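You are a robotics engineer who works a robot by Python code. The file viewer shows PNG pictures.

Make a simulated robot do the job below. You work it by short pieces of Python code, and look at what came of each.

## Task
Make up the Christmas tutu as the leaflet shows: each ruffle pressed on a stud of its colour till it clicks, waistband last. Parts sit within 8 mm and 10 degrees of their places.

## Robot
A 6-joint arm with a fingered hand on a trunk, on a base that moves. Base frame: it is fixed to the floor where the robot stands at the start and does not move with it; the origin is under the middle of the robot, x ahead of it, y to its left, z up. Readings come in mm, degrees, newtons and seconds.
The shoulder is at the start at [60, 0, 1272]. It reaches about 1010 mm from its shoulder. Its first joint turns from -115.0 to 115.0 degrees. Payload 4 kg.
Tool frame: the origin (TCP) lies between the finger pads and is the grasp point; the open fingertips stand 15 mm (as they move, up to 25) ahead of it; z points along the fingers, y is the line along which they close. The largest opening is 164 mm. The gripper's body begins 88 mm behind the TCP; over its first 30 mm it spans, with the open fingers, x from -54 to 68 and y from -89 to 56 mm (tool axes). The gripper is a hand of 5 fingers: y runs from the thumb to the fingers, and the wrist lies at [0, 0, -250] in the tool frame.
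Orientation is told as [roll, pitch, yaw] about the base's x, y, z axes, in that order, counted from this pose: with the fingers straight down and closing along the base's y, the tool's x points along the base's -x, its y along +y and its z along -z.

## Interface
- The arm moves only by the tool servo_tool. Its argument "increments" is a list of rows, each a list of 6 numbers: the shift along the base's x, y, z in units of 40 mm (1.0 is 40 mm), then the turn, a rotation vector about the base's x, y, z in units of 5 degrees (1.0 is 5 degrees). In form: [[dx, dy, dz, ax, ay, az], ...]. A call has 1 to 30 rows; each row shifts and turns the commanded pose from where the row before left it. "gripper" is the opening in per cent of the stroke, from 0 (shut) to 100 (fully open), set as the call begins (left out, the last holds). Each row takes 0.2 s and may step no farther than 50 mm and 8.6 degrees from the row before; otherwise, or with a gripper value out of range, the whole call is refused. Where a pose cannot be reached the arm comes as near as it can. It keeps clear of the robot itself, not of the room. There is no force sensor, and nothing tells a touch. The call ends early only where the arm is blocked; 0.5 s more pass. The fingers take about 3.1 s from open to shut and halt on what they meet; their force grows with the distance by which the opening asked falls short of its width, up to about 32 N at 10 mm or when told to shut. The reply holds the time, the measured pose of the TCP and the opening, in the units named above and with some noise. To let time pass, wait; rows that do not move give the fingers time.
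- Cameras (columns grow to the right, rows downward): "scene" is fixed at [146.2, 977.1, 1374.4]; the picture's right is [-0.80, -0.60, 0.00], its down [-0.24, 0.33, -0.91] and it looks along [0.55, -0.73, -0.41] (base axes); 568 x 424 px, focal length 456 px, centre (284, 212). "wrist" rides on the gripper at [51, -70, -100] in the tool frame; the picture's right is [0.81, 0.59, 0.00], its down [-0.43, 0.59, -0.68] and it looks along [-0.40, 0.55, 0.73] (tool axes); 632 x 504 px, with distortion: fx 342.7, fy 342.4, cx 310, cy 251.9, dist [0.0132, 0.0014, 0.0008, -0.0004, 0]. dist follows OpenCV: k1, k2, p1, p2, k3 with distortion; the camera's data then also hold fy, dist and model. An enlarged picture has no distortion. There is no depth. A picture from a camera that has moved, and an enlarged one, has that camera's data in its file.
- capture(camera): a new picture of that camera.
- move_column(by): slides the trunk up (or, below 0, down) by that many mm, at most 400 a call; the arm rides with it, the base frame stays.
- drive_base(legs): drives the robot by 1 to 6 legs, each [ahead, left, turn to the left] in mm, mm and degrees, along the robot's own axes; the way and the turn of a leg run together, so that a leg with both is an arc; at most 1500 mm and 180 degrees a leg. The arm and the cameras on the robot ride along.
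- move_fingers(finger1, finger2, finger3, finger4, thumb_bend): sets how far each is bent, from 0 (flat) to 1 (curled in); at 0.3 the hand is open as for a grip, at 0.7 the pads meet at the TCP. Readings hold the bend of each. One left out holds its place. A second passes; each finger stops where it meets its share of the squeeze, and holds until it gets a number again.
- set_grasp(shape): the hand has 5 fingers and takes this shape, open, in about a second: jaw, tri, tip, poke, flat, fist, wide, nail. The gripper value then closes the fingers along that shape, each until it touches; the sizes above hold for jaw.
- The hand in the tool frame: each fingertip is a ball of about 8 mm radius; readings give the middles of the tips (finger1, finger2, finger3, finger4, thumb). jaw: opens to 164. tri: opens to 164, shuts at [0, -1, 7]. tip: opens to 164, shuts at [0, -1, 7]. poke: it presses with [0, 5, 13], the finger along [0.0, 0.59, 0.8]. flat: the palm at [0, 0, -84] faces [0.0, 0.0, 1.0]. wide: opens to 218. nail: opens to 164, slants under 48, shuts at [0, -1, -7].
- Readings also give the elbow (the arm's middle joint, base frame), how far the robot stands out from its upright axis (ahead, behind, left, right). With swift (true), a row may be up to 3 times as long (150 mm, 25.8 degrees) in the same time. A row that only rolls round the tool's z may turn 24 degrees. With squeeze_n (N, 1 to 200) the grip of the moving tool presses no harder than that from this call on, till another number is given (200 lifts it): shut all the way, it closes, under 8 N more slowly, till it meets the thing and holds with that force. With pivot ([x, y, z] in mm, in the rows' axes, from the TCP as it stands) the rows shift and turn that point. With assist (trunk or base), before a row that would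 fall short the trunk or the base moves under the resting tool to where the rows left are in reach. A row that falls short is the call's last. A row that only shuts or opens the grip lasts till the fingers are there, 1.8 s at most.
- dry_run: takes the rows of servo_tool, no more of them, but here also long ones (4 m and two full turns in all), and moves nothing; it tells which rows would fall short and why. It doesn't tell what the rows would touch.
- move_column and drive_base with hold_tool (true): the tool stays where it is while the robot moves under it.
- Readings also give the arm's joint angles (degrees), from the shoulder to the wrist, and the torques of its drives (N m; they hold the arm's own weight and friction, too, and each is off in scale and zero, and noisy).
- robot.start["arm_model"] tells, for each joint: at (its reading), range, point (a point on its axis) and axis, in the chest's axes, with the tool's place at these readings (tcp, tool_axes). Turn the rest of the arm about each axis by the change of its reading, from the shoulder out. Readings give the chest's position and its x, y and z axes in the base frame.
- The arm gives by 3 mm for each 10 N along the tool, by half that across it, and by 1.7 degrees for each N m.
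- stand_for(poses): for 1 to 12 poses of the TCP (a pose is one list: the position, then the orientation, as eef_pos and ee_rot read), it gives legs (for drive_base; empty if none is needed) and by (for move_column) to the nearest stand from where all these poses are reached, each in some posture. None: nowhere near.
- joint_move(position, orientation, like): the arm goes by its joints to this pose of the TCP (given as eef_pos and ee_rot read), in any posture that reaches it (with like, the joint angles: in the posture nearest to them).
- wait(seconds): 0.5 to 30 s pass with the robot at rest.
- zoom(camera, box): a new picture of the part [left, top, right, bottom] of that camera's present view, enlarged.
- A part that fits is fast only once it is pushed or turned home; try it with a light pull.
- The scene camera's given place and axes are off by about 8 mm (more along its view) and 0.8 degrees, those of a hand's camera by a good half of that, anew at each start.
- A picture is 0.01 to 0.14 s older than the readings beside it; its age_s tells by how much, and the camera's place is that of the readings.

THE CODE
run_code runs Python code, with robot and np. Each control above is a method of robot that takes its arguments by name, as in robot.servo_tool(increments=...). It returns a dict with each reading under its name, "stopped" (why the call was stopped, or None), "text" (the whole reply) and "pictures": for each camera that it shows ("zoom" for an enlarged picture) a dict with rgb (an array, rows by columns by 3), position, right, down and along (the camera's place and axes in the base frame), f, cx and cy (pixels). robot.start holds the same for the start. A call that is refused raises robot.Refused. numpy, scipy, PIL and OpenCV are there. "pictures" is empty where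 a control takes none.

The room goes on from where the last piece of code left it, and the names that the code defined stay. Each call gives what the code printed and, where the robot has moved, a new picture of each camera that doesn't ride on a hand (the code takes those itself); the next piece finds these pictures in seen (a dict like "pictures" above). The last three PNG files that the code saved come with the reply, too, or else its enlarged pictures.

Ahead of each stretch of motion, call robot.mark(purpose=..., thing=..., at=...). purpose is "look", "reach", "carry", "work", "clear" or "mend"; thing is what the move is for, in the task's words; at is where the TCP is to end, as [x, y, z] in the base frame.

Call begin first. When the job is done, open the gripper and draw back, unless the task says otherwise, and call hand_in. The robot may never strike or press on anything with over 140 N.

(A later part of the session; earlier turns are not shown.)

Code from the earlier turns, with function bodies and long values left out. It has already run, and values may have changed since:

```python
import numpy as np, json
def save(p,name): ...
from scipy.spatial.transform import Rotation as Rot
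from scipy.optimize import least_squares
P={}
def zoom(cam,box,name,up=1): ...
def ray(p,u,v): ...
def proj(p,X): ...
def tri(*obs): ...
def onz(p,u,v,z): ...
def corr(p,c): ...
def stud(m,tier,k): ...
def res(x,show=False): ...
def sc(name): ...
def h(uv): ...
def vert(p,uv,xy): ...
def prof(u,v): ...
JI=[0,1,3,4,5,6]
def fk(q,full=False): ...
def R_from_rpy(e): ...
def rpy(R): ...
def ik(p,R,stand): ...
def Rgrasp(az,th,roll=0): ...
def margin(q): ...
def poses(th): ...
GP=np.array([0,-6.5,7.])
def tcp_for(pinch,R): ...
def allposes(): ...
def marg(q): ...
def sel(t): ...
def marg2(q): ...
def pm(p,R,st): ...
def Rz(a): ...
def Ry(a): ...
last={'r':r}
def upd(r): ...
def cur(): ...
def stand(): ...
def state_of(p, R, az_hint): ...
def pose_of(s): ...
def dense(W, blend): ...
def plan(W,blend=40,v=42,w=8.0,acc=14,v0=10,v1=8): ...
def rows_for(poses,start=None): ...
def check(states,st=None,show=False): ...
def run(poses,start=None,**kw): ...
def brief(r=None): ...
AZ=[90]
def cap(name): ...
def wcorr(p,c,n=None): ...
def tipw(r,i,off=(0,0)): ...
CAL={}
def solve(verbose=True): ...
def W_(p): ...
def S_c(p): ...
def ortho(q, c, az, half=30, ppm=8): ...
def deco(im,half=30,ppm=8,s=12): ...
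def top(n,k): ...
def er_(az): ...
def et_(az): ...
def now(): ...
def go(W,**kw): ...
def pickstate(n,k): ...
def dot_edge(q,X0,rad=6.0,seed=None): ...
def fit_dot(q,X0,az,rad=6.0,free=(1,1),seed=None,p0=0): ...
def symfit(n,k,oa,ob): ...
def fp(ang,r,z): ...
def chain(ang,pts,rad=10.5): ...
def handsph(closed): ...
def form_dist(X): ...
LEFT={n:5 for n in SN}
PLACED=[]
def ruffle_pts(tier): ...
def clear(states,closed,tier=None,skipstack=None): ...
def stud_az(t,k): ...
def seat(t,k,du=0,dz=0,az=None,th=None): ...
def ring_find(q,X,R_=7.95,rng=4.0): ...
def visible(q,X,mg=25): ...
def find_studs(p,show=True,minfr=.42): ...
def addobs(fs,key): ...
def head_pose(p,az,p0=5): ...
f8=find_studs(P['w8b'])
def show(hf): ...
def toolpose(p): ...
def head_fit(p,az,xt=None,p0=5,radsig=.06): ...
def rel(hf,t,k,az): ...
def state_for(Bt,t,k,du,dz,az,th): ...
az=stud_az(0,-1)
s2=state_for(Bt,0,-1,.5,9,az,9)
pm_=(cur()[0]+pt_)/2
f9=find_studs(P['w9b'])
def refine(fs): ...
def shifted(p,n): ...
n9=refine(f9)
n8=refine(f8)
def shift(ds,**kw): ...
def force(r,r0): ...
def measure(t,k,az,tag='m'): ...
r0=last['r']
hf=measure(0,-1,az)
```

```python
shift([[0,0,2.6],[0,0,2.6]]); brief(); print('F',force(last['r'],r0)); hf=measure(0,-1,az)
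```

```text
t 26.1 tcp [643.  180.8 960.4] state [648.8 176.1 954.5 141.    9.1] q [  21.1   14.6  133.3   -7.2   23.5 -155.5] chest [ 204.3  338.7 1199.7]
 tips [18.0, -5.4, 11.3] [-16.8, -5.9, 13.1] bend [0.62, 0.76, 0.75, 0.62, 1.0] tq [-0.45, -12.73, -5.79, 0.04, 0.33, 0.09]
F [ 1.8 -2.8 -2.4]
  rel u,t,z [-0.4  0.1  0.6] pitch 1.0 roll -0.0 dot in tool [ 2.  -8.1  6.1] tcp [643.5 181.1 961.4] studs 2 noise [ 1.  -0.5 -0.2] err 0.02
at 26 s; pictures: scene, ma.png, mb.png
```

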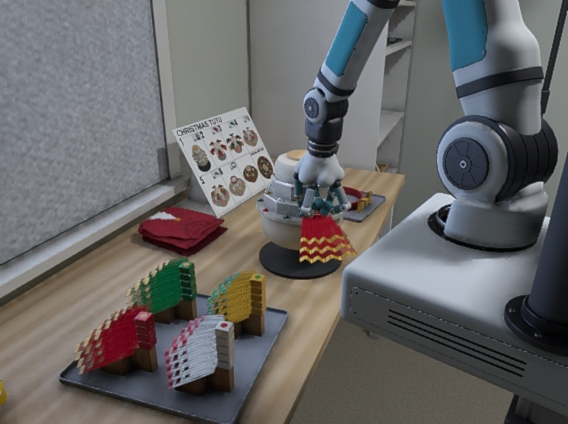

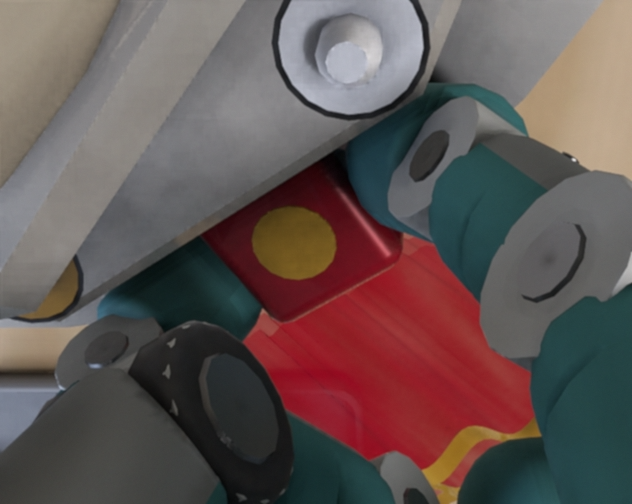

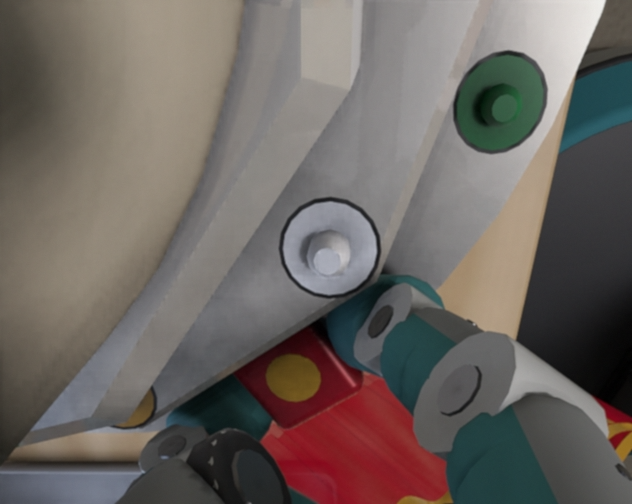

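```python
shift([[0,0,1.2]]); brief(); print('F',force(last['r'],r0)); hf=measure(0,-1,az)
```

```text
t 26.4 tcp [644.2 181.  961.4] state [650.  176.3 955.5 141.    9. ] q [  21.    14.5  133.4   -7.2   23.7 -155.4] chest [ 204.5  338.6 1199.7]
 tips [18.0, -5.4, 11.3] [-16.8, -5.9, 13.1] bend [0.62, 0.76, 0.75, 0.62, 1.0] tq [-0.31, -13.18, -6.1, 0.09, 0.32, 0.09]
F [ 2.  -2.8 -3.6]
  rel u,t,z [-0.5  0.2  0.8] pitch 1.2 roll -0.0 dot in tool [ 2.  -8.2  6.5] tcp [643.3 181.1 961.9] studs 2 noise [ 0.9 -0.5 -0.2] err 0.02
at 26 s; pictures: scene, ma.png, mb.png
```

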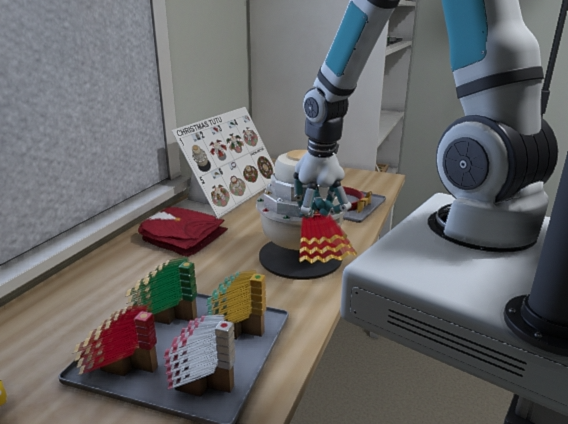

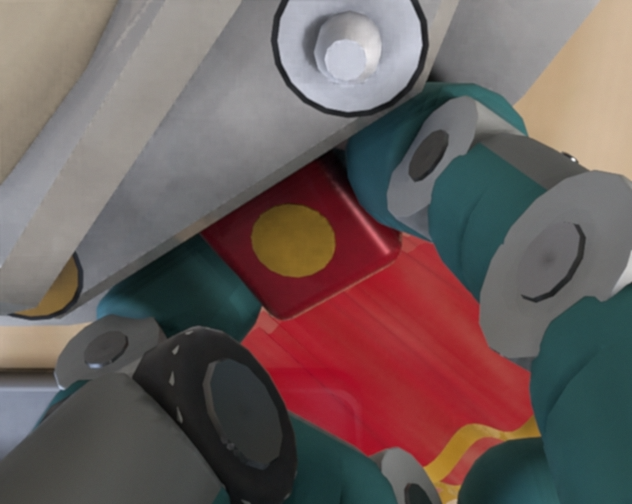

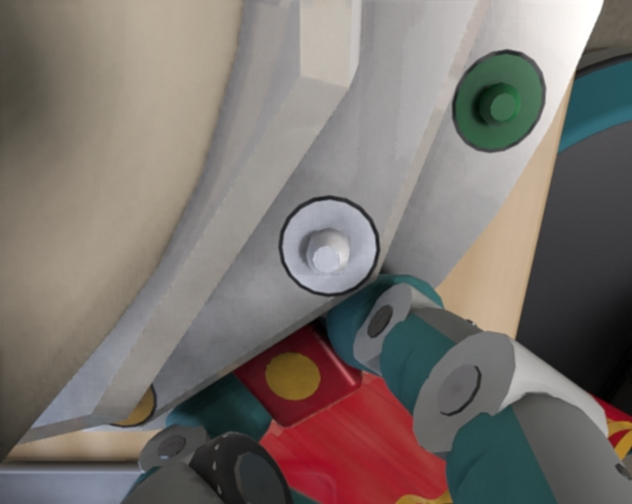

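```python
OPEN=0.6
def release(b=None):
    b=b or OPEN; return upd(robot.move_fingers(finger1=b,finger4=b))
PICKTH={0:18,1:24}; PLACETH={0:11,1:19}
TIER={'red':0,'green':0,'white':1,'gold':1}
GU,GD=2.0,4.3
def pickstate(n): return np.r_[top(n,5-LEFT[n])+er_(19)*GU-[0,0,GD],19,PICKTH[TIER[n]]]
def unwrap_az(t,k):
    a=stud_az(t,k)%360
    return a-360 if a>168 else a
def route_back(s0_,n,st=None,hov=24):
    g=pickstate(n); a=s0_[3]
    for zt_ in range(1010,1200,15):
        up=s0_+np.r_[er_(a)*7+[0,0,30],0,0]
        W=[up,np.r_[s0_[:2]+er_(a)[:2]*24,max(zt_,up[2]+25),a,s0_[4]],np.r_[g[:2],max(g[2]+75,min(zt_,1060)-30),19,g[4]],g+[0,0,hov,0,0]]
        if zt_>1070: W.insert(2,np.r_[(W[1][:2]+W[2][:2])/2,zt_,(a+19)/2,(s0_[4]+g[4])/2])
        S_=plan([s0_]+W,blend=[15]+[55]*(len(W)-2)); D=plan([s0_]+W,blend=[15]+[55]*(len(W)-2),v=15,w=3)
        far=[s for s in D if np.linalg.norm(s[:3]-s0_[:3])>60]; c=clear(far,False,None,n)
        if c['hand-form'][0]>=15 and c['stack'][0]>=20: break
    return W,[15]+[55]*(len(W)-2),c,check(S_,st),zt_
s=now()
W,bl,c,ck,zt_=route_back(s,'red'); print(np.array(W),c,ck,zt_)
robot.mark(purpose='clear',thing='red ruffle',at=[float(v) for v in pose_of(W[0])[0]])
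release(); brief(); hf=measure(0,-1,az)
PLACED.append((0,9))
robot.mark(purpose='reach',thing='red ruffle',at=[float(v) for v in pose_of(pickstate('red'))[0]])
go(W,blend=bl); brief()
zoom('wrist',[200,110,420,300],'ma',1)
zoom('scene',[250,150,380,270],'ms',2)
```

```text
[[ 644.6  180.7  985.5  141.     9. ]
 [ 631.4  191.4 1010.5  141.     9. ]
 [ 709.8  609.8  980.    19.    18. ]
 [ 709.8  609.8  919.3   19.    18. ]] {'hand-form': (49, 0), 'part-form': (999, 0), 'stack': (55, 42)} {'margin': array([ 83.,  22.,  10., 145.,  13.,  16.]), 'minJ6': 25, 'step': array([ 6.,  5.,  5.,  4.,  3., 16.]), 'n': 21} 1010
t 27.6 tcp [643.7 180.9 962.9] state [649.5 176.2 957.  141.    9. ] q [  21.    14.4  133.4   -7.3   23.8 -155.4] chest [ 204.1  338.8 1199.8]
 tips [28.1, -9.2, 8.3] [-29.7, -9.8, 8.5] bend [0.59, 0.76, 0.75, 0.58, 1.0] tq [0.21, -12.7, -6.64, 0.07, -0.06, 0.08]
  rel u,t,z [-0.2 -0.   0.4] pitch 0.8 roll -0.4 dot in tool [ 1.6 -8.3  8.3] tcp [642.7 181.3 963.3] studs 2 noise [1.  0.8 0.1] err 0.02
t 33.0 tcp [717.6 611.5 923. ] state [709.7 608.8 918.4  18.8  18.2] q [-29.3  46.9  86.4   3.5  64.5   8.6] chest [ 204.1  340.1 1198.9]
 tips [26.6, -9.0, 6.6] [-26.4, -8.6, 6.9] bend [0.6, 0.76, 0.75, 0.6, 1.0] tq [0.12, -23.15, -7.67, 0.16, 0.62, 0.09]
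at 33 s; pictures: scene, mb.png, ma.png, ms.png
```

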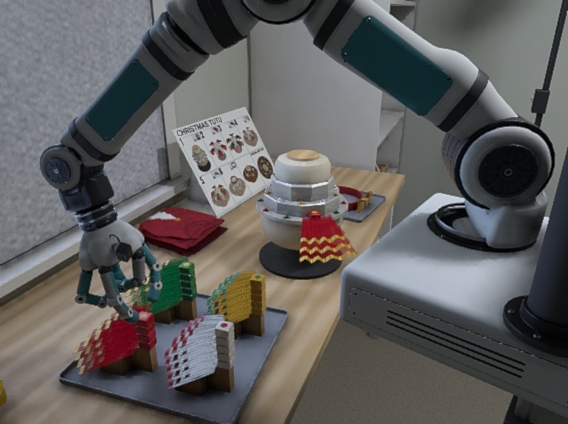

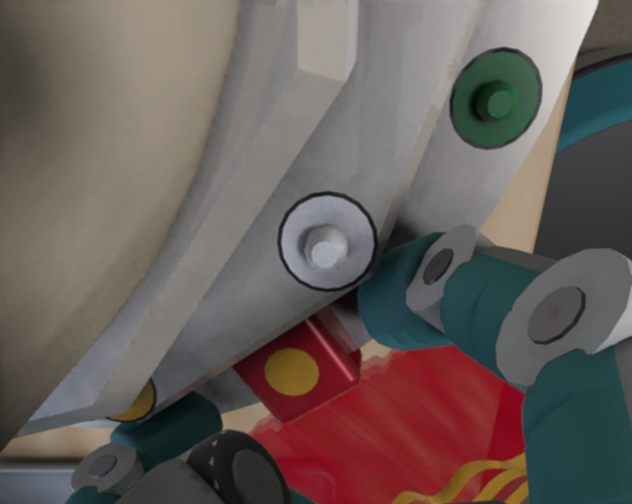

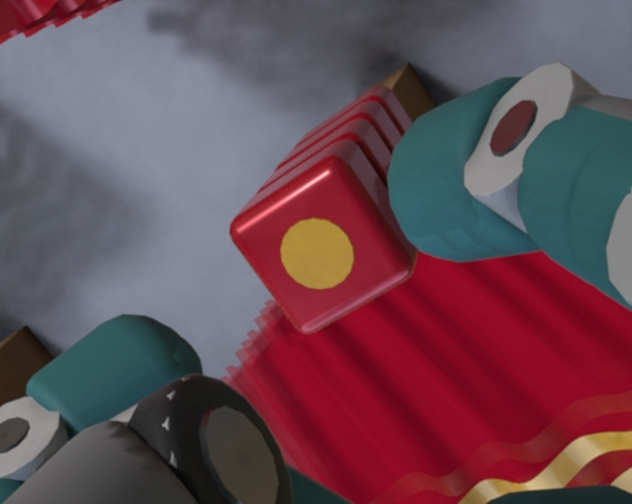

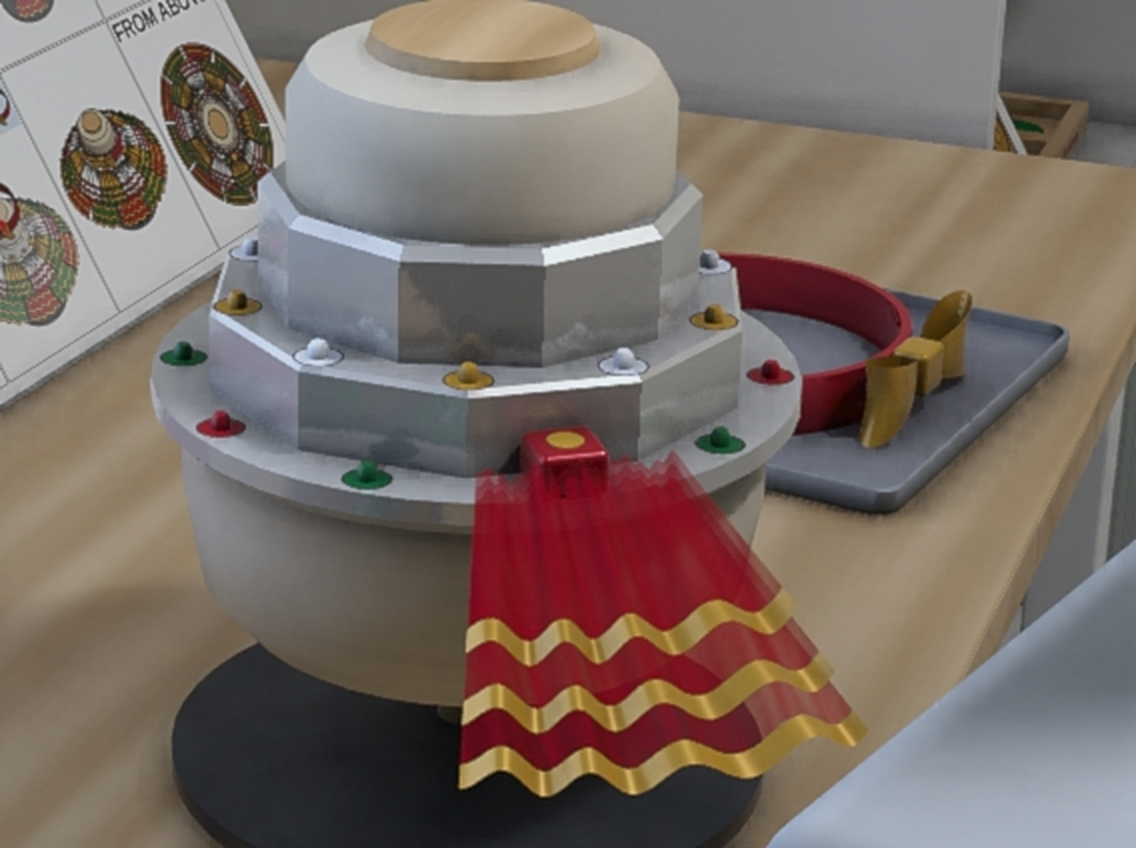

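```python
def wz(box,name=None):
    p=robot.zoom(camera='wrist',box=box)['pictures']['zoom']
    if name: save(p,name+'.png')
    return p
def stack_dot(n):
    p=wz([200,110,420,300]); q=W_(p); T=top(n,5-LEFT[n])
    x,e_,_=fit_dot(q,T,19,rad=6.03,free=(0,0)); return p,x[:3],e_,T
def grip(n):
    p,X,e_,T=stack_dot(n); pt,Rt=toolpose(p); pin=pt+Rt@GP
    print('pick',n,5-LEFT[n],'dot-model',X-T,'err %.2f'%e_)
    assert e_<.08 and np.linalg.norm(X-T)<4.5
    o=W_(p)['position']; zz=.5*X[2]+.5*(T[2]+(pt[2]-cur()[0][2])*.5); X=o+(X-o)*(zz-o[2])/(X[2]-o[2])
    d=X+er_(19)*GU-1.3*et_(19)-[0,0,GD]-pin
    f=np.array([.3,.35,.22,.13]); shift([np.r_[d[:2]*a,d[2]*b] for a,b in zip([.55,.45,0,0],f)])
    p,X,e_,T=stack_dot(n); pt,Rt=toolpose(p); d=pt+Rt@GP-X; d=np.array([d@er_(19),d@et_(19),d[2]]); print(' pinch rel dot',d)
    c=np.array([GU,-1.3,-GD])-d
    if abs(c[0])>2.2 or abs(c[1])>3 or abs(c[2])>1.6: print(' correcting',c); shift([c[0]*er_(19)+c[1]*et_(19)+[0,0,c[2]]])
    r=upd(robot.move_fingers(finger1=.7,finger4=.7)); tp=np.array(r['fingertips'])[[0,3]]
    hf=head_fit(wz([200,130,420,320],'g'),19,p0=0); print(' tips',tp.ravel(),'dot in tool',hf['tool'],'pitch %.1f'%hf['pitch'])
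    assert 31<tp[0,0]-tp[1,0]<40
    LEFT[n]-=1; return hf
def route_out(s0_,n,t,k,Bt,st=None,a=None):
    a=unwrap_az(t,k) if a is None else a; th=PLACETH[t]
    hv=state_for(Bt,t,k,3.5,12,a,th); pre=state_for(Bt,t,k,10,42,a,th); up=np.r_[s0_[:2],s0_[2]+45,19,PICKTH[t]]
    for zt_ in range(1030,1220,15):
        W=[up,np.r_[s0_[:2]+[0,-25],min(zt_,1075),19,PICKTH[t]],np.r_[state_for(Bt,t,k,26,0,a,th)[:2],max(zt_-(25 if zt_>1100 else 0),pre[2]+30),a,th],pre,hv]
        if zt_>1075: W.insert(2,np.r_[(W[1][:2]+W[2][:2])/2,zt_,(a+19)/2,(th+PICKTH[t])/2])
        bl=[20]+[55]*(len(W)-3)+[15]
        S_=plan([s0_]+W,blend=bl,v0=6,v1=5); D=plan([s0_]+W,blend=bl,v=15,w=3)
        far=[s for s in D if np.linalg.norm(s[:3]-hv[:3])>60 and np.linalg.norm(s[:3]-s0_[:3])>30]; c=clear(far,True,t,n)
        if c['hand-form'][0]>=15 and c['part-form'][0]>=15 and c['stack'][0]>=20: break
    return W,bl,c,check(S_,st),zt_
def Bt_pred(hf,t): 
    th=np.radians(PLACETH[t]-2); return hf['tool']+[.3,.8,1.0]+16*np.array([0,np.sin(th),np.cos(th)])
def measure(t,k,az,tag='m'):
    a=wz([200,130,420,320],tag+'a'); b=wz([130,0,520,310],tag+'b')
    fs=find_studs(b,show=False)
    q=W_(b)
    for (t2,k2) in PLACED:
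        X=stud(CAL['m'],t2,k2)+[-.1,0,16.4]
        if t2<t or not visible(q,X,50) or form_dist(X+np.outer(np.linspace(.08,.9,14),q['position']-X)).min()<0: continue
        try:
            x,e_,n_=fit_dot(q,X,stud_az(t2,k2),rad=6.03,free=(0,0))
            if e_<.06 and n_>80 and np.linalg.norm(x[:3]-X)<4: fs.append((b,('h',t2,k2),proj(q,x[:3]),q['f']/((X-q['position'])@q['along'])*.8*2))
        except Exception as ex: pass
    n=refine(fs); a=shifted(a,n); hf=head_fit(a,az)
    hf['rel']=rel(hf,t,k,az); hf['tp']=toolpose(a); hf['fs']=fs; hf['noise']=n; hf['pic']=a
    print('  rel u,t,z',hf['rel'],'pitch %.1f roll %.1f'%(hf['pitch'],hf['roll']),'dot in tool',hf['tool'],'refs',''.join(f[1][0] for f in fs),'noise',n[:3],'err %.2f'%hf['err'])
    return hf
def refine(fs):
    if not fs: return np.zeros(6)
    def res(n):
        r=[(proj(wcorr(p,CAL['cw'],n),stud(CAL['m'],tg[1],tg[2])+[0,0,16.4*(tg[0]=='h')])-uv)/(.15*ppm) for p,tg,uv,ppm in fs]
        return np.r_[np.concatenate(r),n[:3]/.8,n[3:]/.08]
    return least_squares(res,np.zeros(6)).x
def carry(n,t,k,hf,a=None):
    s=now(); s[2]-=2   # the squeeze has lifted the hand above its commanded height
    s0_=now(); W,bl,c,ck,zt_=route_out(s0_,n,t,k,Bt_pred(hf,t),a=a); print(' route',zt_,c,ck)
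    robot.mark(purpose='carry',thing=n+' ruffle',at=[float(v) for v in pose_of(W[-1])[0]])
    go(W,blend=bl,v0=6,v1=5); last['free']=last['r']
    return measure(t,k,W[-1][3])
hf=grip('red')
W,bl,c,ck,zt_=route_out(now(),'red',0,7,Bt_pred(hf,0)); print(Bt_pred(hf,0),np.array(W),c,ck,zt_)
```

```text
pick red 1 dot-model [ 0. -0.  0.] err 0.02
 pinch rel dot [ 1.7 -1.  -4. ]
 tips [ 16.7  -5.2  12.  -18.5  -4.9  12.2] dot in tool [ 1.1 -9.   6.5] pitch -0.6
[ 1.4 -5.7 23.3] [[ 710.9  610.4  943.6   19.    18. ]
 [ 710.9  585.4 1030.    19.    18. ]
 [ 778.3  231.8 1030.    69.1   11. ]
 [ 772.6  216.8  998.2   69.1   11. ]
 [ 770.2  210.8  968.2   69.1   11. ]] {'hand-form': (58, 30), 'part-form': (47, 30), 'stack': (24, 1)} {'margin': array([ 83.,  44.,  44., 150.,   8., 104.]), 'minJ6': 48, 'step': array([4., 4., 3., 3., 4., 9.]), 'n': 17} 1030
at 36 s; pictures: scene, g.png
```

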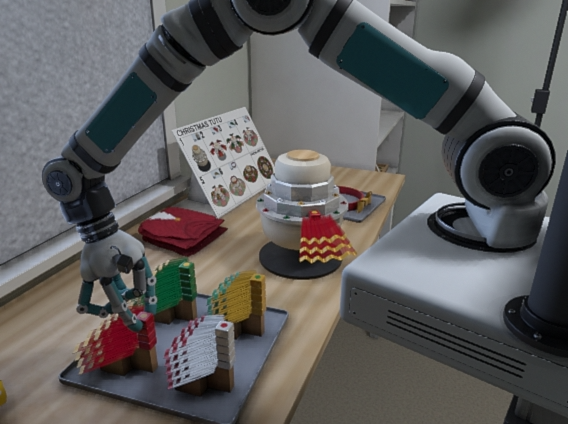

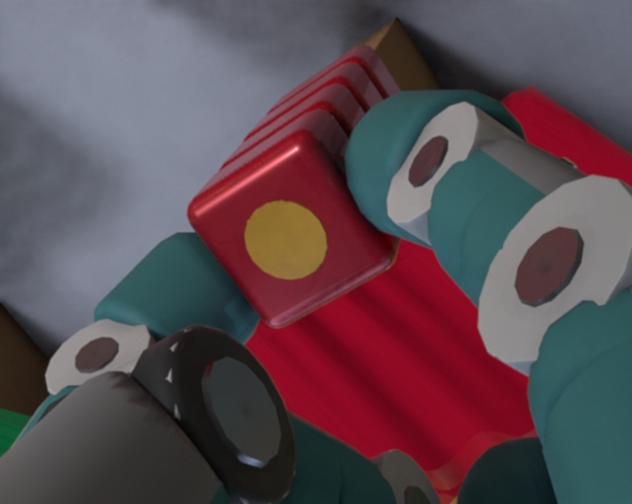

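```python
def carry(n,t,k,hf,a=None):
    s0_=last['pre']; W,bl,c,ck,zt_=route_out(s0_,n,t,k,Bt_pred(hf,t),a=a); print(' route',zt_,c,ck)
    assert isinstance(ck,dict) and ck['margin'].min()>=2
    robot.mark(purpose='carry',thing=n+' ruffle',at=[float(v) for v in pose_of(W[-1])[0]])
    S_=plan([s0_]+W,blend=bl,v0=8,v1=5); run([pose_of(s) for s in S_],start=pose_of(s0_)); AZ[0]=W[-1][3]; last['free']=last['r']
    print(' arrived off',now()-W[-1])
    return measure(t,k,W[-1][3])
def grip(n):
    p,X,e_,T=stack_dot(n); pt,Rt=toolpose(p); pin=pt+Rt@GP
    print('pick',n,5-LEFT[n],'dot-model',X-T,'err %.2f'%e_)
    assert e_<.08 and np.linalg.norm(X-T)<4.5
    o=W_(p)['position']; zz=.5*X[2]+.5*(T[2]+(pt[2]-cur()[0][2])*.5); X=o+(X-o)*(zz-o[2])/(X[2]-o[2])
    d=X+er_(19)*GU-1.3*et_(19)-[0,0,GD]-pin
    f=np.array([.3,.35,.22,.13]); shift([np.r_[d[:2]*a,d[2]*b] for a,b in zip([.55,.45,0,0],f)])
    p,X,e_,T=stack_dot(n); pt,Rt=toolpose(p); d=pt+Rt@GP-X; d=np.array([d@er_(19),d@et_(19),d[2]]); print(' pinch rel dot',d)
    c=np.array([GU,-1.3,-GD])-d
    if abs(c[0])>2.2 or abs(c[1])>3 or abs(c[2])>1.6: print(' correcting',c); shift([c[0]*er_(19)+c[1]*et_(19)+[0,0,c[2]]])
    last['pre']=now()
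    r=upd(robot.move_fingers(finger1=.7,finger4=.7)); tp=np.array(r['fingertips'])[[0,3]]
    hf=head_fit(wz([200,130,420,320],'g'),19,p0=0); print(' tips',tp.ravel(),'dot in tool',hf['tool'],'pitch %.1f'%hf['pitch'])
    assert 31<tp[0,0]-tp[1,0]<40
    LEFT[n]-=1; return hf
print(now()); last['pre']=np.r_[top('red',1)+1.7*er_(19)-1*et_(19)-[0,0,4],18.8,18.2]; print(last['pre'])
hf=carry('red',0,7,hf)
```

```text
[710.9 610.4 898.6  18.8  18.2]
[709.9 608.8 895.6  18.8  18.2]
 route 1030 {'hand-form': (58, 30), 'part-form': (47, 30), 'stack': (23, 1)} {'margin': array([ 83.,  44.,  44., 150.,   8., 104.]), 'minJ6': 48, 'step': array([4., 4., 3., 3., 4., 9.]), 'n': 17}
 arrived off [ 1.2  0.6  0.9  0.3 -0.1]
  rel u,t,z [ 5.  -2.9 12.4] pitch 0.1 roll -0.4 dot in tool [-0.2 -6.8  7.8] refs sss noise [ 0.9 -0.5 -0.8] err 0.02
at 39 s; pictures: scene, ma.png, mb.png
```

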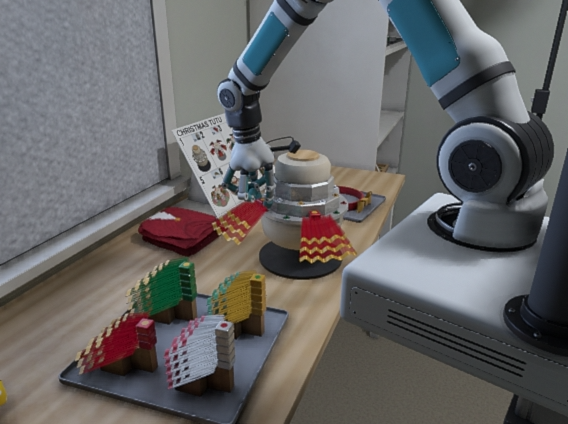

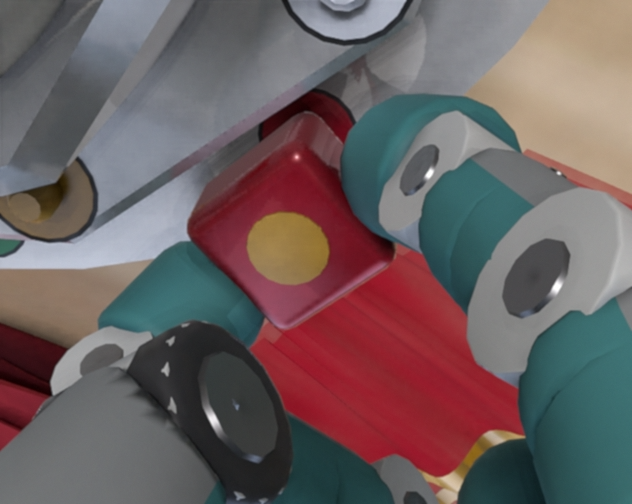

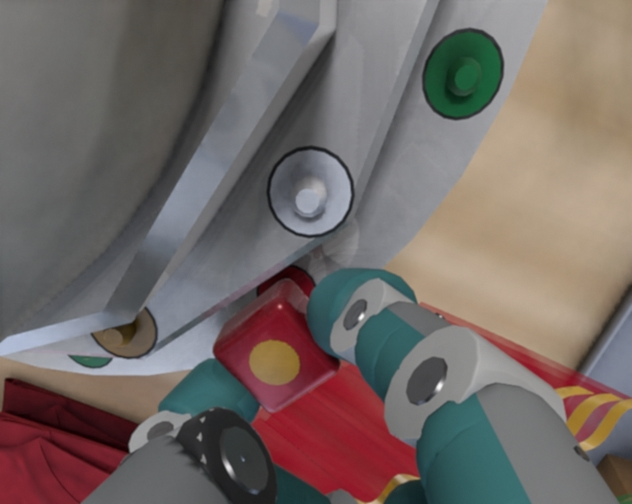

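```python
def seat_it(n,t,k,hf,press=3.6,pull=6.6):
    az=AZ[0]; u,tt,z=hf['rel']; r0=last['free']
    robot.mark(purpose='work',thing=n+' ruffle',at=[float(v) for v in hf['tp'][0]-u*er_(az)-tt*et_(az)-[0,0,z]])
    assert abs(u)<9 and abs(tt)<6 and 7<z<18 and abs(hf['pitch'])<8
    lat=-(u+.1)*er_(az)-tt*et_(az); d1=z-8.5; d2=8.3
    shift([lat*.6-[0,0,d1*.5],lat*.4-[0,0,d1*.5],[0,0,-d2*.3],[0,0,-d2*.4],[0,0,-d2*.3]]); print(' set  F',force(last['r'],r0)); h1=measure(t,k,az)
    if h1['rel'][2]>3 or np.hypot(*h1['rel'][:2])>2: print('NOT SEATED'); return False,h1
    e=max(h1['rel'][2]-.6,0); F=force(last['r'],r0)[2]; pr=press+e-max(F-2,0)*.3
    shift([[0,0,-pr/2]]*2); F1=force(last['r'],r0); print(' press F',F1); h2=measure(t,k,az)
    shift([[0,0,pull/2]]*2); F2=force(last['r'],r0); print(' pull F',F2); h3=measure(t,k,az)
    ok=h3['rel'][2]-h2['rel'][2]<.8 and h3['rel'][2]<1.8 and F2[2]<-1.5
    print(' fast' if ok else ' DOUBTFUL'); return ok,h3
ok,h3=seat_it('red',0,7,hf)
```

```text
set  F [0.  0.5 1.7]
  rel u,t,z [ 0.7 -0.3  0.2] pitch -0.2 roll -0.3 dot in tool [-0.3 -6.3  7.5] refs sss noise [-0.7 -1.6  0.6] err 0.02
 press F [ 0.9 -1.4  4.8]
  rel u,t,z [ 0.5 -0.6 -0.8] pitch -0.2 roll -0.6 dot in tool [-0.8 -6.8  7.2] refs ss noise [ 0.3 -1.6  0.1] err 0.02
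 pull F [ 0.6 -0.5  0.2]
  rel u,t,z [0.7 0.  2.5] pitch 0.6 roll -0.7 dot in tool [-0.7 -6.4  8.3] refs ss noise [0.6 0.3 0.4] err 0.02
 DOUBTFUL
at 42 s; pictures: scene, ma.png, mb.png
```

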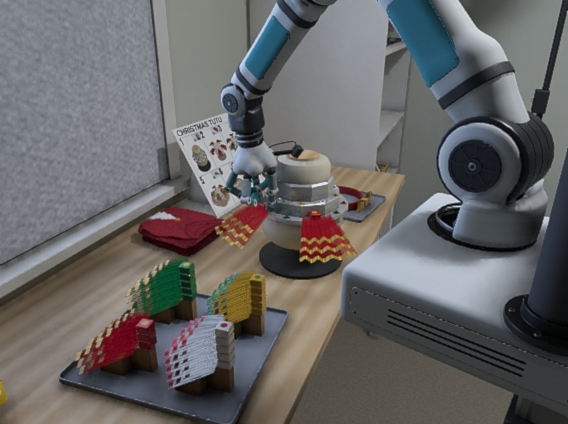

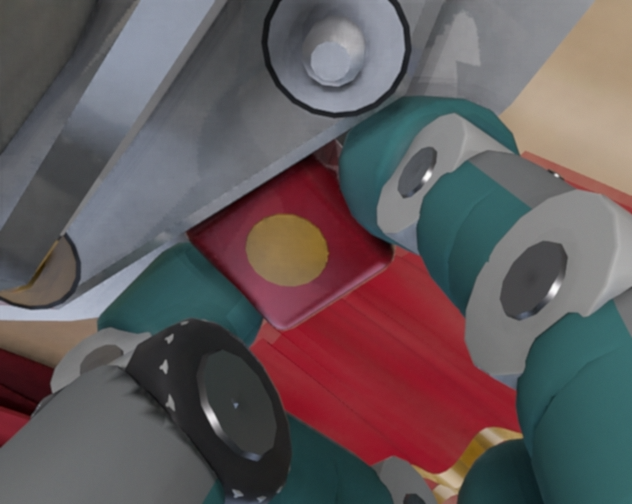

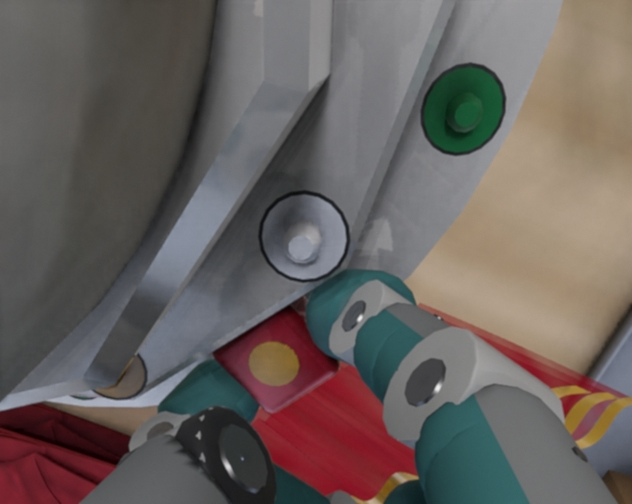

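```python
def press_pull(t,k,Ft=12.5,first=6.0,pre=()):
    az=AZ[0]; r0=last['free']
    shift(list(pre)+[[0,0,-first/2]]*2); tot=first; F=force(last['r'],r0); print(' press F',F)
    while F[2]<Ft-2 and tot<13:
        d=float(np.clip((Ft-F[2])/2.6,1,3.5)); shift([[0,0,-d]]); tot+=d; F=force(last['r'],r0); print(' more',round(d,1),F)
    h2=measure(t,k,az); up=F[2]/2.8+3.0
    shift([[0,0,up/2]]*2); F2=force(last['r'],r0); print(' pull',round(up,1),F2); h3=measure(t,k,az)
    if F2[2]>-2 and h3['rel'][2]-h2['rel'][2]<1.2:
        shift([[0,0,1.5]]); F2=force(last['r'],r0); print(' pull more',F2); h3=measure(t,k,az)
    ok=h3['rel'][2]-h2['rel'][2]<1.3 and h3['rel'][2]<2 and F2[2]<-2
    print(' fast' if ok else ' DOUBTFUL'); return ok,h3
robot.mark(purpose='mend',thing='red ruffle',at=[float(v) for v in cur()[0]-[0,0,3]])
shift([[0,0,3.5],[0,0,3.5]]); last['free']=last['r']; hf=measure(0,7,AZ[0]); u,tt,z=hf['rel']
robot.mark(purpose='work',thing='red ruffle',at=[float(v) for v in cur()[0]-[0,0,z]])
ok,h3=press_pull(0,7,pre=[-(u+.1)*er_(AZ[0])-tt*et_(AZ[0])-[0,0,z*.25],[0,0,-z*.4],[0,0,-z*.35]])
```

```text
rel u,t,z [0.4 0.3 9.8] pitch -0.2 roll -0.8 dot in tool [-0.5 -6.3  8.2] refs sss noise [-0.3 -1.2  1.1] err 0.02
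 press F [-1.4  0.1 11. ]
  rel u,t,z [ 0.4 -0.4 -0.6] pitch -0.4 roll -0.5 dot in tool [-0.5 -6.3  6.8] refs ss noise [ 0.7 -0.3  0.5] err 0.02
 pull 6.9 [ 0.8  0.1 -1.8]
  rel u,t,z [ 0.5 -0.5 -0.9] pitch -0.4 roll -0.4 dot in tool [-0.4 -5.9  8.3] refs sss noise [-0.6 -0.4 -0.4] err 0.02
 pull more [ 0.6 -0.2 -4.9]
  rel u,t,z [ 0.6 -0.7 -0.8] pitch -0.5 roll -0.7 dot in tool [-0.5 -5.6  9. ] refs ss noise [ 0.3  0.2 -0. ] err 0.02
 fast
at 45 s; pictures: scene, ma.png, mb.png
```

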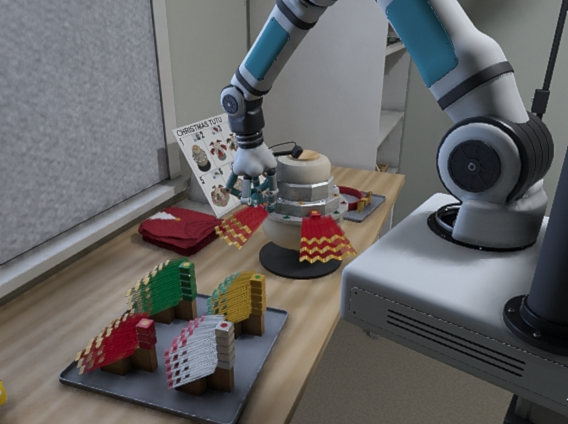

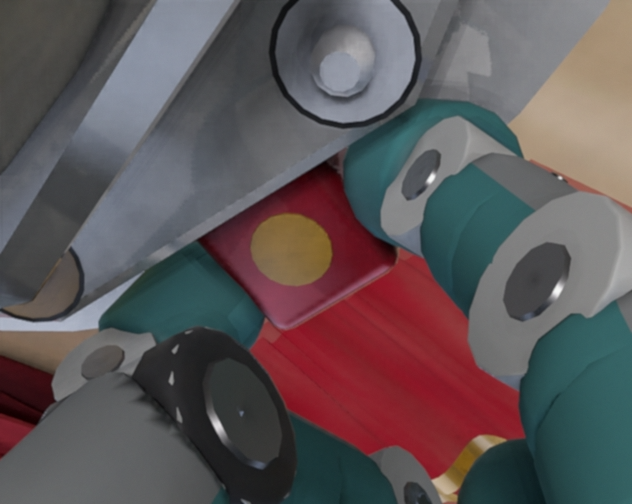

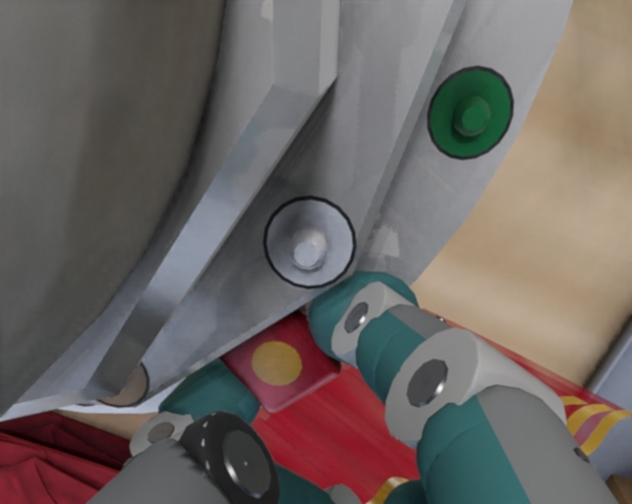

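```python
def press_pull(t,k,Ft=12.5,first=7.0,pre=()):
    az=AZ[0]; r0=last['free']
    shift(list(pre)+[[0,0,-first/2]]*2); tot=first; F=force(last['r'],r0); print(' press F',F)
    while F[2]<Ft-2 and tot<13:
        d=float(np.clip((Ft-F[2])/2.2,1,3.5)); shift([[0,0,-d]]); tot+=d; F=force(last['r'],r0); print(' more',round(d,1),F)
    h2=measure(t,k,az)
    if h2['rel'][2]>2.5 or np.hypot(*h2['rel'][:2])>2.2: print(' NOT SEATED'); return False,h2
    up=min(F[2]/2.5,7)+3.4
    shift([[0,0,up/2]]*2); F2=force(last['r'],r0); print(' pull',round(up,1),F2); h3=measure(t,k,az)
    if F2[2]>-2 and h3['rel'][2]-h2['rel'][2]<1.2:
        shift([[0,0,1.8]]); F2=force(last['r'],r0); print(' pull more',F2); h3=measure(t,k,az)
    ok=h3['rel'][2]-h2['rel'][2]<1.3 and h3['rel'][2]<2 and F2[2]<-2
    print(' fast' if ok else ' DOUBTFUL'); return ok,h3
def seat_it(n,t,k,hf):
    az=AZ[0]; u,tt,z=hf['rel']
    robot.mark(purpose='work',thing=n+' ruffle',at=[float(v) for v in hf['tp'][0]-u*er_(az)-tt*et_(az)-[0,0,z]])
    assert abs(u)<9 and abs(tt)<6 and 7<z<18 and abs(hf['pitch'])<8
    lat=-(u+.1)*er_(az)-tt*et_(az); d1=z-8.5; d2=8.5
    return press_pull(t,k,pre=[lat*.6-[0,0,d1*.5],lat*.4-[0,0,d1*.5],[0,0,-d2*.25],[0,0,-d2*.35],[0,0,-d2*.4]])
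def let_go(n,t,k):
    robot.mark(purpose='clear',thing=n+' ruffle',at=[float(v) for v in cur()[0]+[0,0,30]])
    release(); hf=measure(t,k,AZ[0]); PLACED.append((t,k%10))
    assert abs(hf['rel']).max()<2.2 and abs(hf['pitch'])<3
def fetch(n):
    W,bl,c,ck,zt_=route_back(now(),n); print(' back',zt_,c,ck)
    assert isinstance(ck,dict) and ck['margin'].min()>=2
    robot.mark(purpose='reach',thing=n+' ruffle',at=[float(v) for v in pose_of(pickstate(n))[0]])
    go(W,blend=bl)
s=pickstate('red'); W,bl,c,ck,zt_=route_out(s,'red',0,1,np.array([1,-5.7,23.3])); print(np.array(W),c,ck,zt_)
let_go('red',0,7); fetch('red'); hf=grip('red')
```

```text
[[ 709.8  609.8  924.3   19.    18. ]
 [ 709.8  584.8 1075.    19.    18. ]
 [ 664.2  311.3 1150.   -64.    14.5]
 [ 618.6   37.8 1125.  -146.9   11. ]
 [ 632.    46.5  998.2 -146.9   11. ]
 [ 637.5   50.   968.2 -146.9   11. ]] {'hand-form': (46, 70), 'part-form': (15, 47), 'stack': (23, 2)} {'margin': array([ 66.,  20.,  29., 146.,   3.,  80.]), 'minJ6': 38, 'step': array([4., 4., 4., 1., 6., 5.]), 'n': 32} 1150
  rel u,t,z [ 0.4 -0.6 -0.7] pitch -0.0 roll -0.6 dot in tool [-0.9 -5.6 11.1] refs sss noise [-0.4 -0.8  0.7] err 0.02
 back 1010 {'hand-form': (54, 0), 'part-form': (999, 0), 'stack': (47, 30)} {'margin': array([ 83.,  46.,  43., 149.,  13., 104.]), 'minJ6': 48, 'step': array([4., 4., 3., 3., 3., 9.]), 'n': 15}
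pick red 2 dot-model [ 0.7 -1.4 -1.5] err 0.02
 pinch rel dot [ 1.7 -0.9 -3.8]
 tips [ 17.8  -4.9  12.  -16.6  -5.2  12.8] dot in tool [ 1.5 -8.6  5.8] pitch -0.5
at 52 s; pictures: scene, ma.png, mb.png, g.png
```

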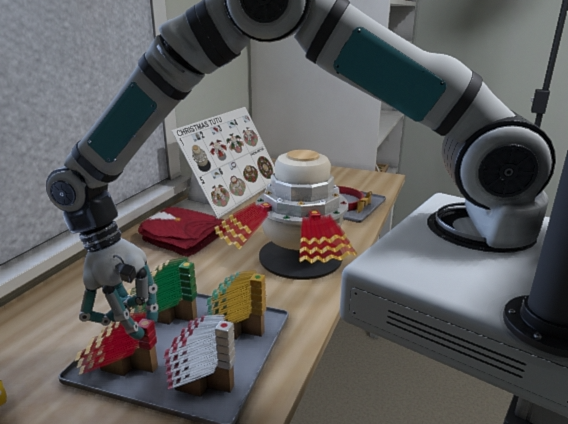

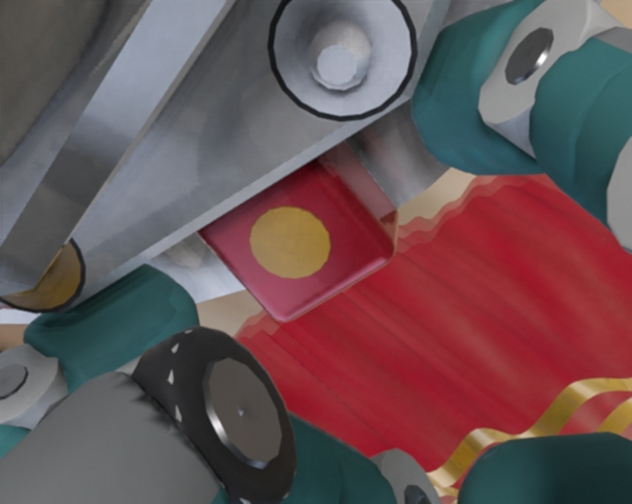

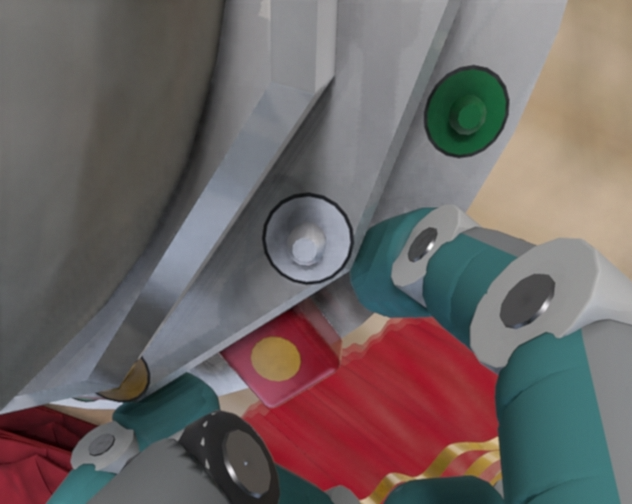

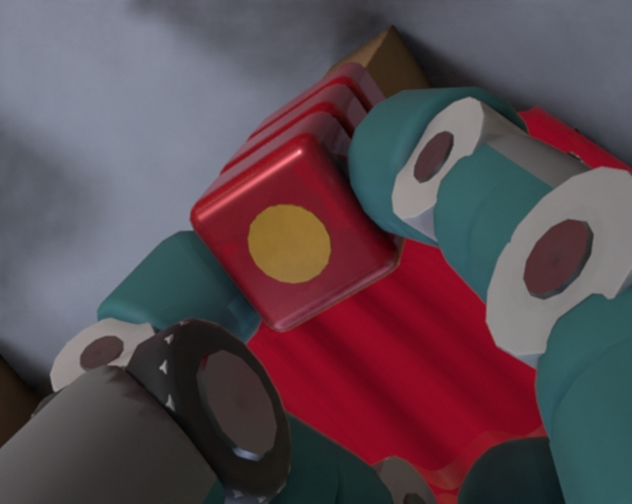

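```python
def route_out(s0_,n,t,k,Bt,st=None,a=None):
    a=unwrap_az(t,k) if a is None else a; th=PLACETH[t]
    hv=state_for(Bt,t,k,3.5,12,a,th); pre=state_for(Bt,t,k,10,42,a,th); up=np.r_[s0_[:2],s0_[2]+45,19,PICKTH[t]]
    for zt_ in range(1030,1220,15):
        W=[up,np.r_[s0_[:2]+[0,-30],min(zt_,1060),19,th+1],np.r_[state_for(Bt,t,k,26,0,a,th)[:2],max(zt_-(20 if zt_>1100 else 0),pre[2]+30),a,th],pre,hv]
        if zt_>1075: W.insert(2,np.r_[(W[1][:2]+W[2][:2])/2,zt_,(a+19)/2,th])
        bl=[20]+[55]*(len(W)-3)+[15]
        S_=plan([s0_]+W,blend=bl,v0=6,v1=5); D=plan([s0_]+W,blend=bl,v=15,w=3)
        far=[s for s in D if np.linalg.norm(s[:3]-hv[:3])>65 and np.linalg.norm(s[:3]-s0_[:3])>30]; c=clear(far,True,t,n)
        if c['hand-form'][0]>=15 and c['part-form'][0]>=22 and c['stack'][0]>=15: break
    return W,bl,c,check(S_,st),zt_
hf=carry('red',0,1,hf)
ok,h3=seat_it('red',0,1,hf)
```

```text
route 1165 {'hand-form': (45, 70), 'part-form': (31, 47), 'stack': (20, 2)} {'margin': array([ 65.,  19.,  29., 146.,   9.,  79.]), 'minJ6': 38, 'step': array([4., 6., 3., 1., 6., 5.]), 'n': 32}
 arrived off [-1.4 -0.1  1.2  0.2  0.1]
  rel u,t,z [ 5.8 -2.7 11.6] pitch 4.0 roll 1.5 dot in tool [ 0.7 -6.2  7.3] refs sss noise [-1.   1.7  0.6] err 0.02
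 press F [-1.9  1.4 15.1]
  rel u,t,z [-0.1  0.2  0.3] pitch 0.6 roll 1.0 dot in tool [ 1.2 -6.2  6.3] refs ss noise [-1.5  1.3  0.1] err 0.03
 pull 9.4 [ 0.3 -0.3 -1.3]
  rel u,t,z [0.  0.3 0. ] pitch 0.6 roll 1.2 dot in tool [ 1.3 -6.3  7.6] refs sss noise [-1.1  1.4  1.7] err 0.02
 pull more [ 0.6 -0.9 -6.2]
  rel u,t,z [-0.1  0.3 -0.2] pitch 0.6 roll 0.8 dot in tool [ 1.5 -5.8  8.4] refs ss noise [-1.6  2.8  1.2] err 0.03
 fast
at 63 s; pictures: scene, ma.png, mb.png
```

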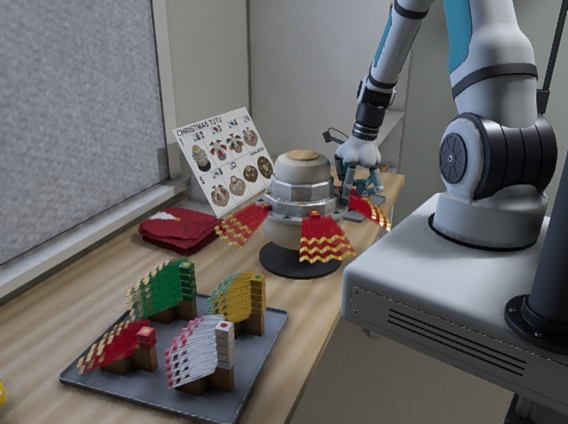

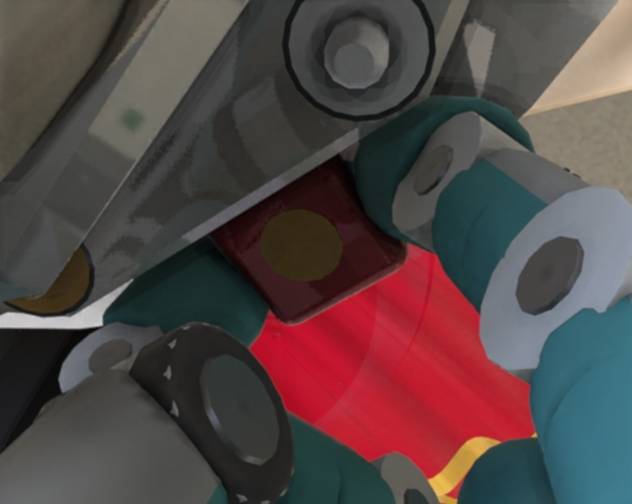

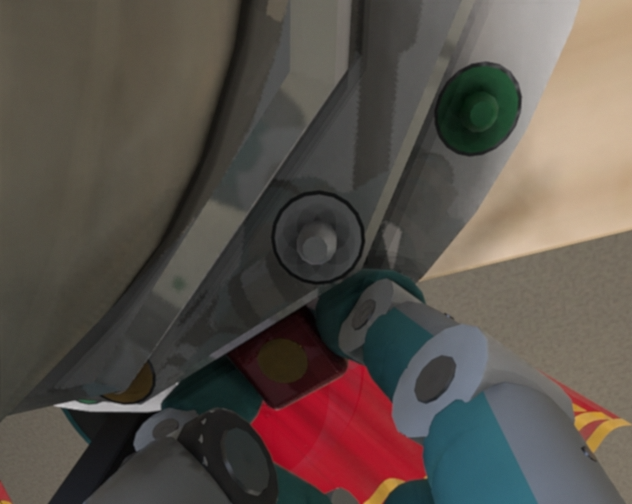

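```python
addobs([f for f in hf['fs'] if f[1][0]=='s'],'q213'); solve(False); print(CAL['m'],CAL['cw'].round(2))
st0=stand(); Btd=np.array([1,-5.7,23.3])
for cz in(1380,1410,1440):
    st=st0[:3]+(cz,); print('cz',cz)
    for n,k,lv in(('red',3,3),('red',5,4),('green',4,0),('green',6,1),('green',2,2)):
        s=np.r_[top(n,lv)-[0,0,4],19,18]; W,bl,c,ck,zt_=route_out(s,n,0,k,Btd,st=st); print('  ',n,round(unwrap_az(0,k)),zt_,ck['margin'] if isinstance(ck,dict) else ck,ck['minJ6'] if isinstance(ck,dict) else '')
```

```text
[730.3 108.5 103.8 939.7  85.9 970.2 177.1] [ 1.3 -3.   2.2 -0.1 -0.7 -0.1]
cz 1380
   red -75 1150 [ 74.  50.  41. 155.  18. 139.] 50
   red -3 1030 [ 82.  66.  51. 160.  17. 157.] 48
   green -39 1090 [ 83.  63.  52. 162.  13. 163.] 51
   green 33 1030 [ 97.  68.  54. 153.  28. 134.] 48
   green -111 1165 [ 67.  48.  42. 147.  26. 115.] 37
cz 1410
   red -75 1150 [ 74.  53.  42. 155.  20. 140.] 47
   red -3 1030 [ 82.  70.  53. 160.  18. 157.] 45
   green -39 1090 [ 83.  66.  53. 162.  14. 163.] 49
   green 33 1030 [ 97.  72.  56. 153.  30. 134.] 47
   green -111 1165 [ 67.  51.  42. 146.  29. 116.] 35
cz 1440
   red -75 1150 [ 74.  57.  42. 155.  23. 140.] 44
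   red -3 1030 [ 82.  67.  52. 160.  19. 157.] 43
   green -39 1090 [ 83.  70.  49. 162.  16. 163.] 47
   green 33 1030 [ 97.  76.  58. 153.  31. 134.] 45
   green -111 1165 [ 67.  54.  42. 145.  31. 117.] 33
at 63 s; pictures: none, as the robot has not moved
```

```python
Btu=np.array([1,-4,22.5])
for n,t,k,lv in(('red',0,3,3),('red',0,5,4),('green',0,4,0),('green',0,6,1),('green',0,2,2),('green',0,0,3),('green',0,8,4),('white',1,9,0),('white',1,7,1),('white',1,1,2),('white',1,3,3),('white',1,5,4),('gold',1,4,0),('gold',1,6,1),('gold',1,2,2),('gold',1,0,3),('gold',1,8,4)):
    s=np.r_[top(n,lv)-[0,0,4],19,PICKTH[t]]; o=[]
    sv=dict(LEFT); 
    if t==1: LEFT.update(red=0,green=0)
    if n=='green': LEFT.update(red=0)
    if n=='gold': LEFT.update(white=0)
    W,bl,c,ck,zt_=route_out(s,n,t,k,Btu if t else Btd); LEFT.update(sv); S_=plan([s]+W,blend=bl)
    for cz in(1140,1200,1260,1320,1380,1440):
        ck=check(S_,st0[:3]+(cz,)); o.append((int(ck['margin'].min()),ck['minJ6']) if isinstance(ck,dict) else None)
    print(n,round(unwrap_az(t,k)),zt_,o)
```

```text
red -75 1150 [(-9, 66), (-1, 61), (6, 56), (12, 53), (18, 50), (22, 44)]
red -3 1030 [(-4, 64), (2, 59), (8, 55), (13, 53), (17, 48), (19, 43)]
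green -39 1090 [(-11, 69), (-4, 64), (2, 59), (8, 55), (12, 51), (16, 47)]
green 33 1030 [(6, 68), (12, 62), (18, 56), (23, 52), (28, 48), (31, 45)]
green -111 1165 [(-5, 58), (3, 52), (11, 46), (19, 41), (26, 37), (31, 33)]
green -183 1165 [(3, 34), (9, 25), (12, 16), (11, 9), (11, 6), (11, 6)]
green 105 1030 [(9, 42), (16, 34), (22, 26), (23, 20), (25, 15), (29, 12)]
white 159 1030 [(-3, 27), (-2, 16), (0, 6), (0, 3), (-6, 7), (-11, 15)]
white 87 1030 [(7, 52), (15, 45), (23, 39), (29, 34), (31, 29), (34, 26)]
white -129 1150 [(-4, 57), (5, 50), (13, 44), (21, 39), (21, 34), (22, 31)]
white -57 1150 [(-22, 58), (-14, 52), (-7, 46), (-1, 42), (4, 39), (8, 37)]
white 15 1030 [(-10, 56), (-4, 50), (2, 45), (7, 41), (11, 38), (14, 37)]
gold -21 1120 [(-24, 63), (-16, 56), (-9, 50), (-4, 44), (1, 40), (4, 37)]
gold 51 1030 [(4, 61), (11, 54), (17, 48), (23, 43), (27, 39), (31, 37)]
gold -93 1150 [(-10, 59), (-3, 53), (4, 47), (11, 42), (16, 39), (21, 36)]
gold -165 1135 [(-1, 39), (8, 32), (16, 25), (17, 19), (17, 17), (18, 16)]
gold 123 1030 [(8, 35), (14, 26), (12, 19), (12, 14), (14, 14), (17, 15)]
at 63 s; pictures: none, as the robot has not moved
```

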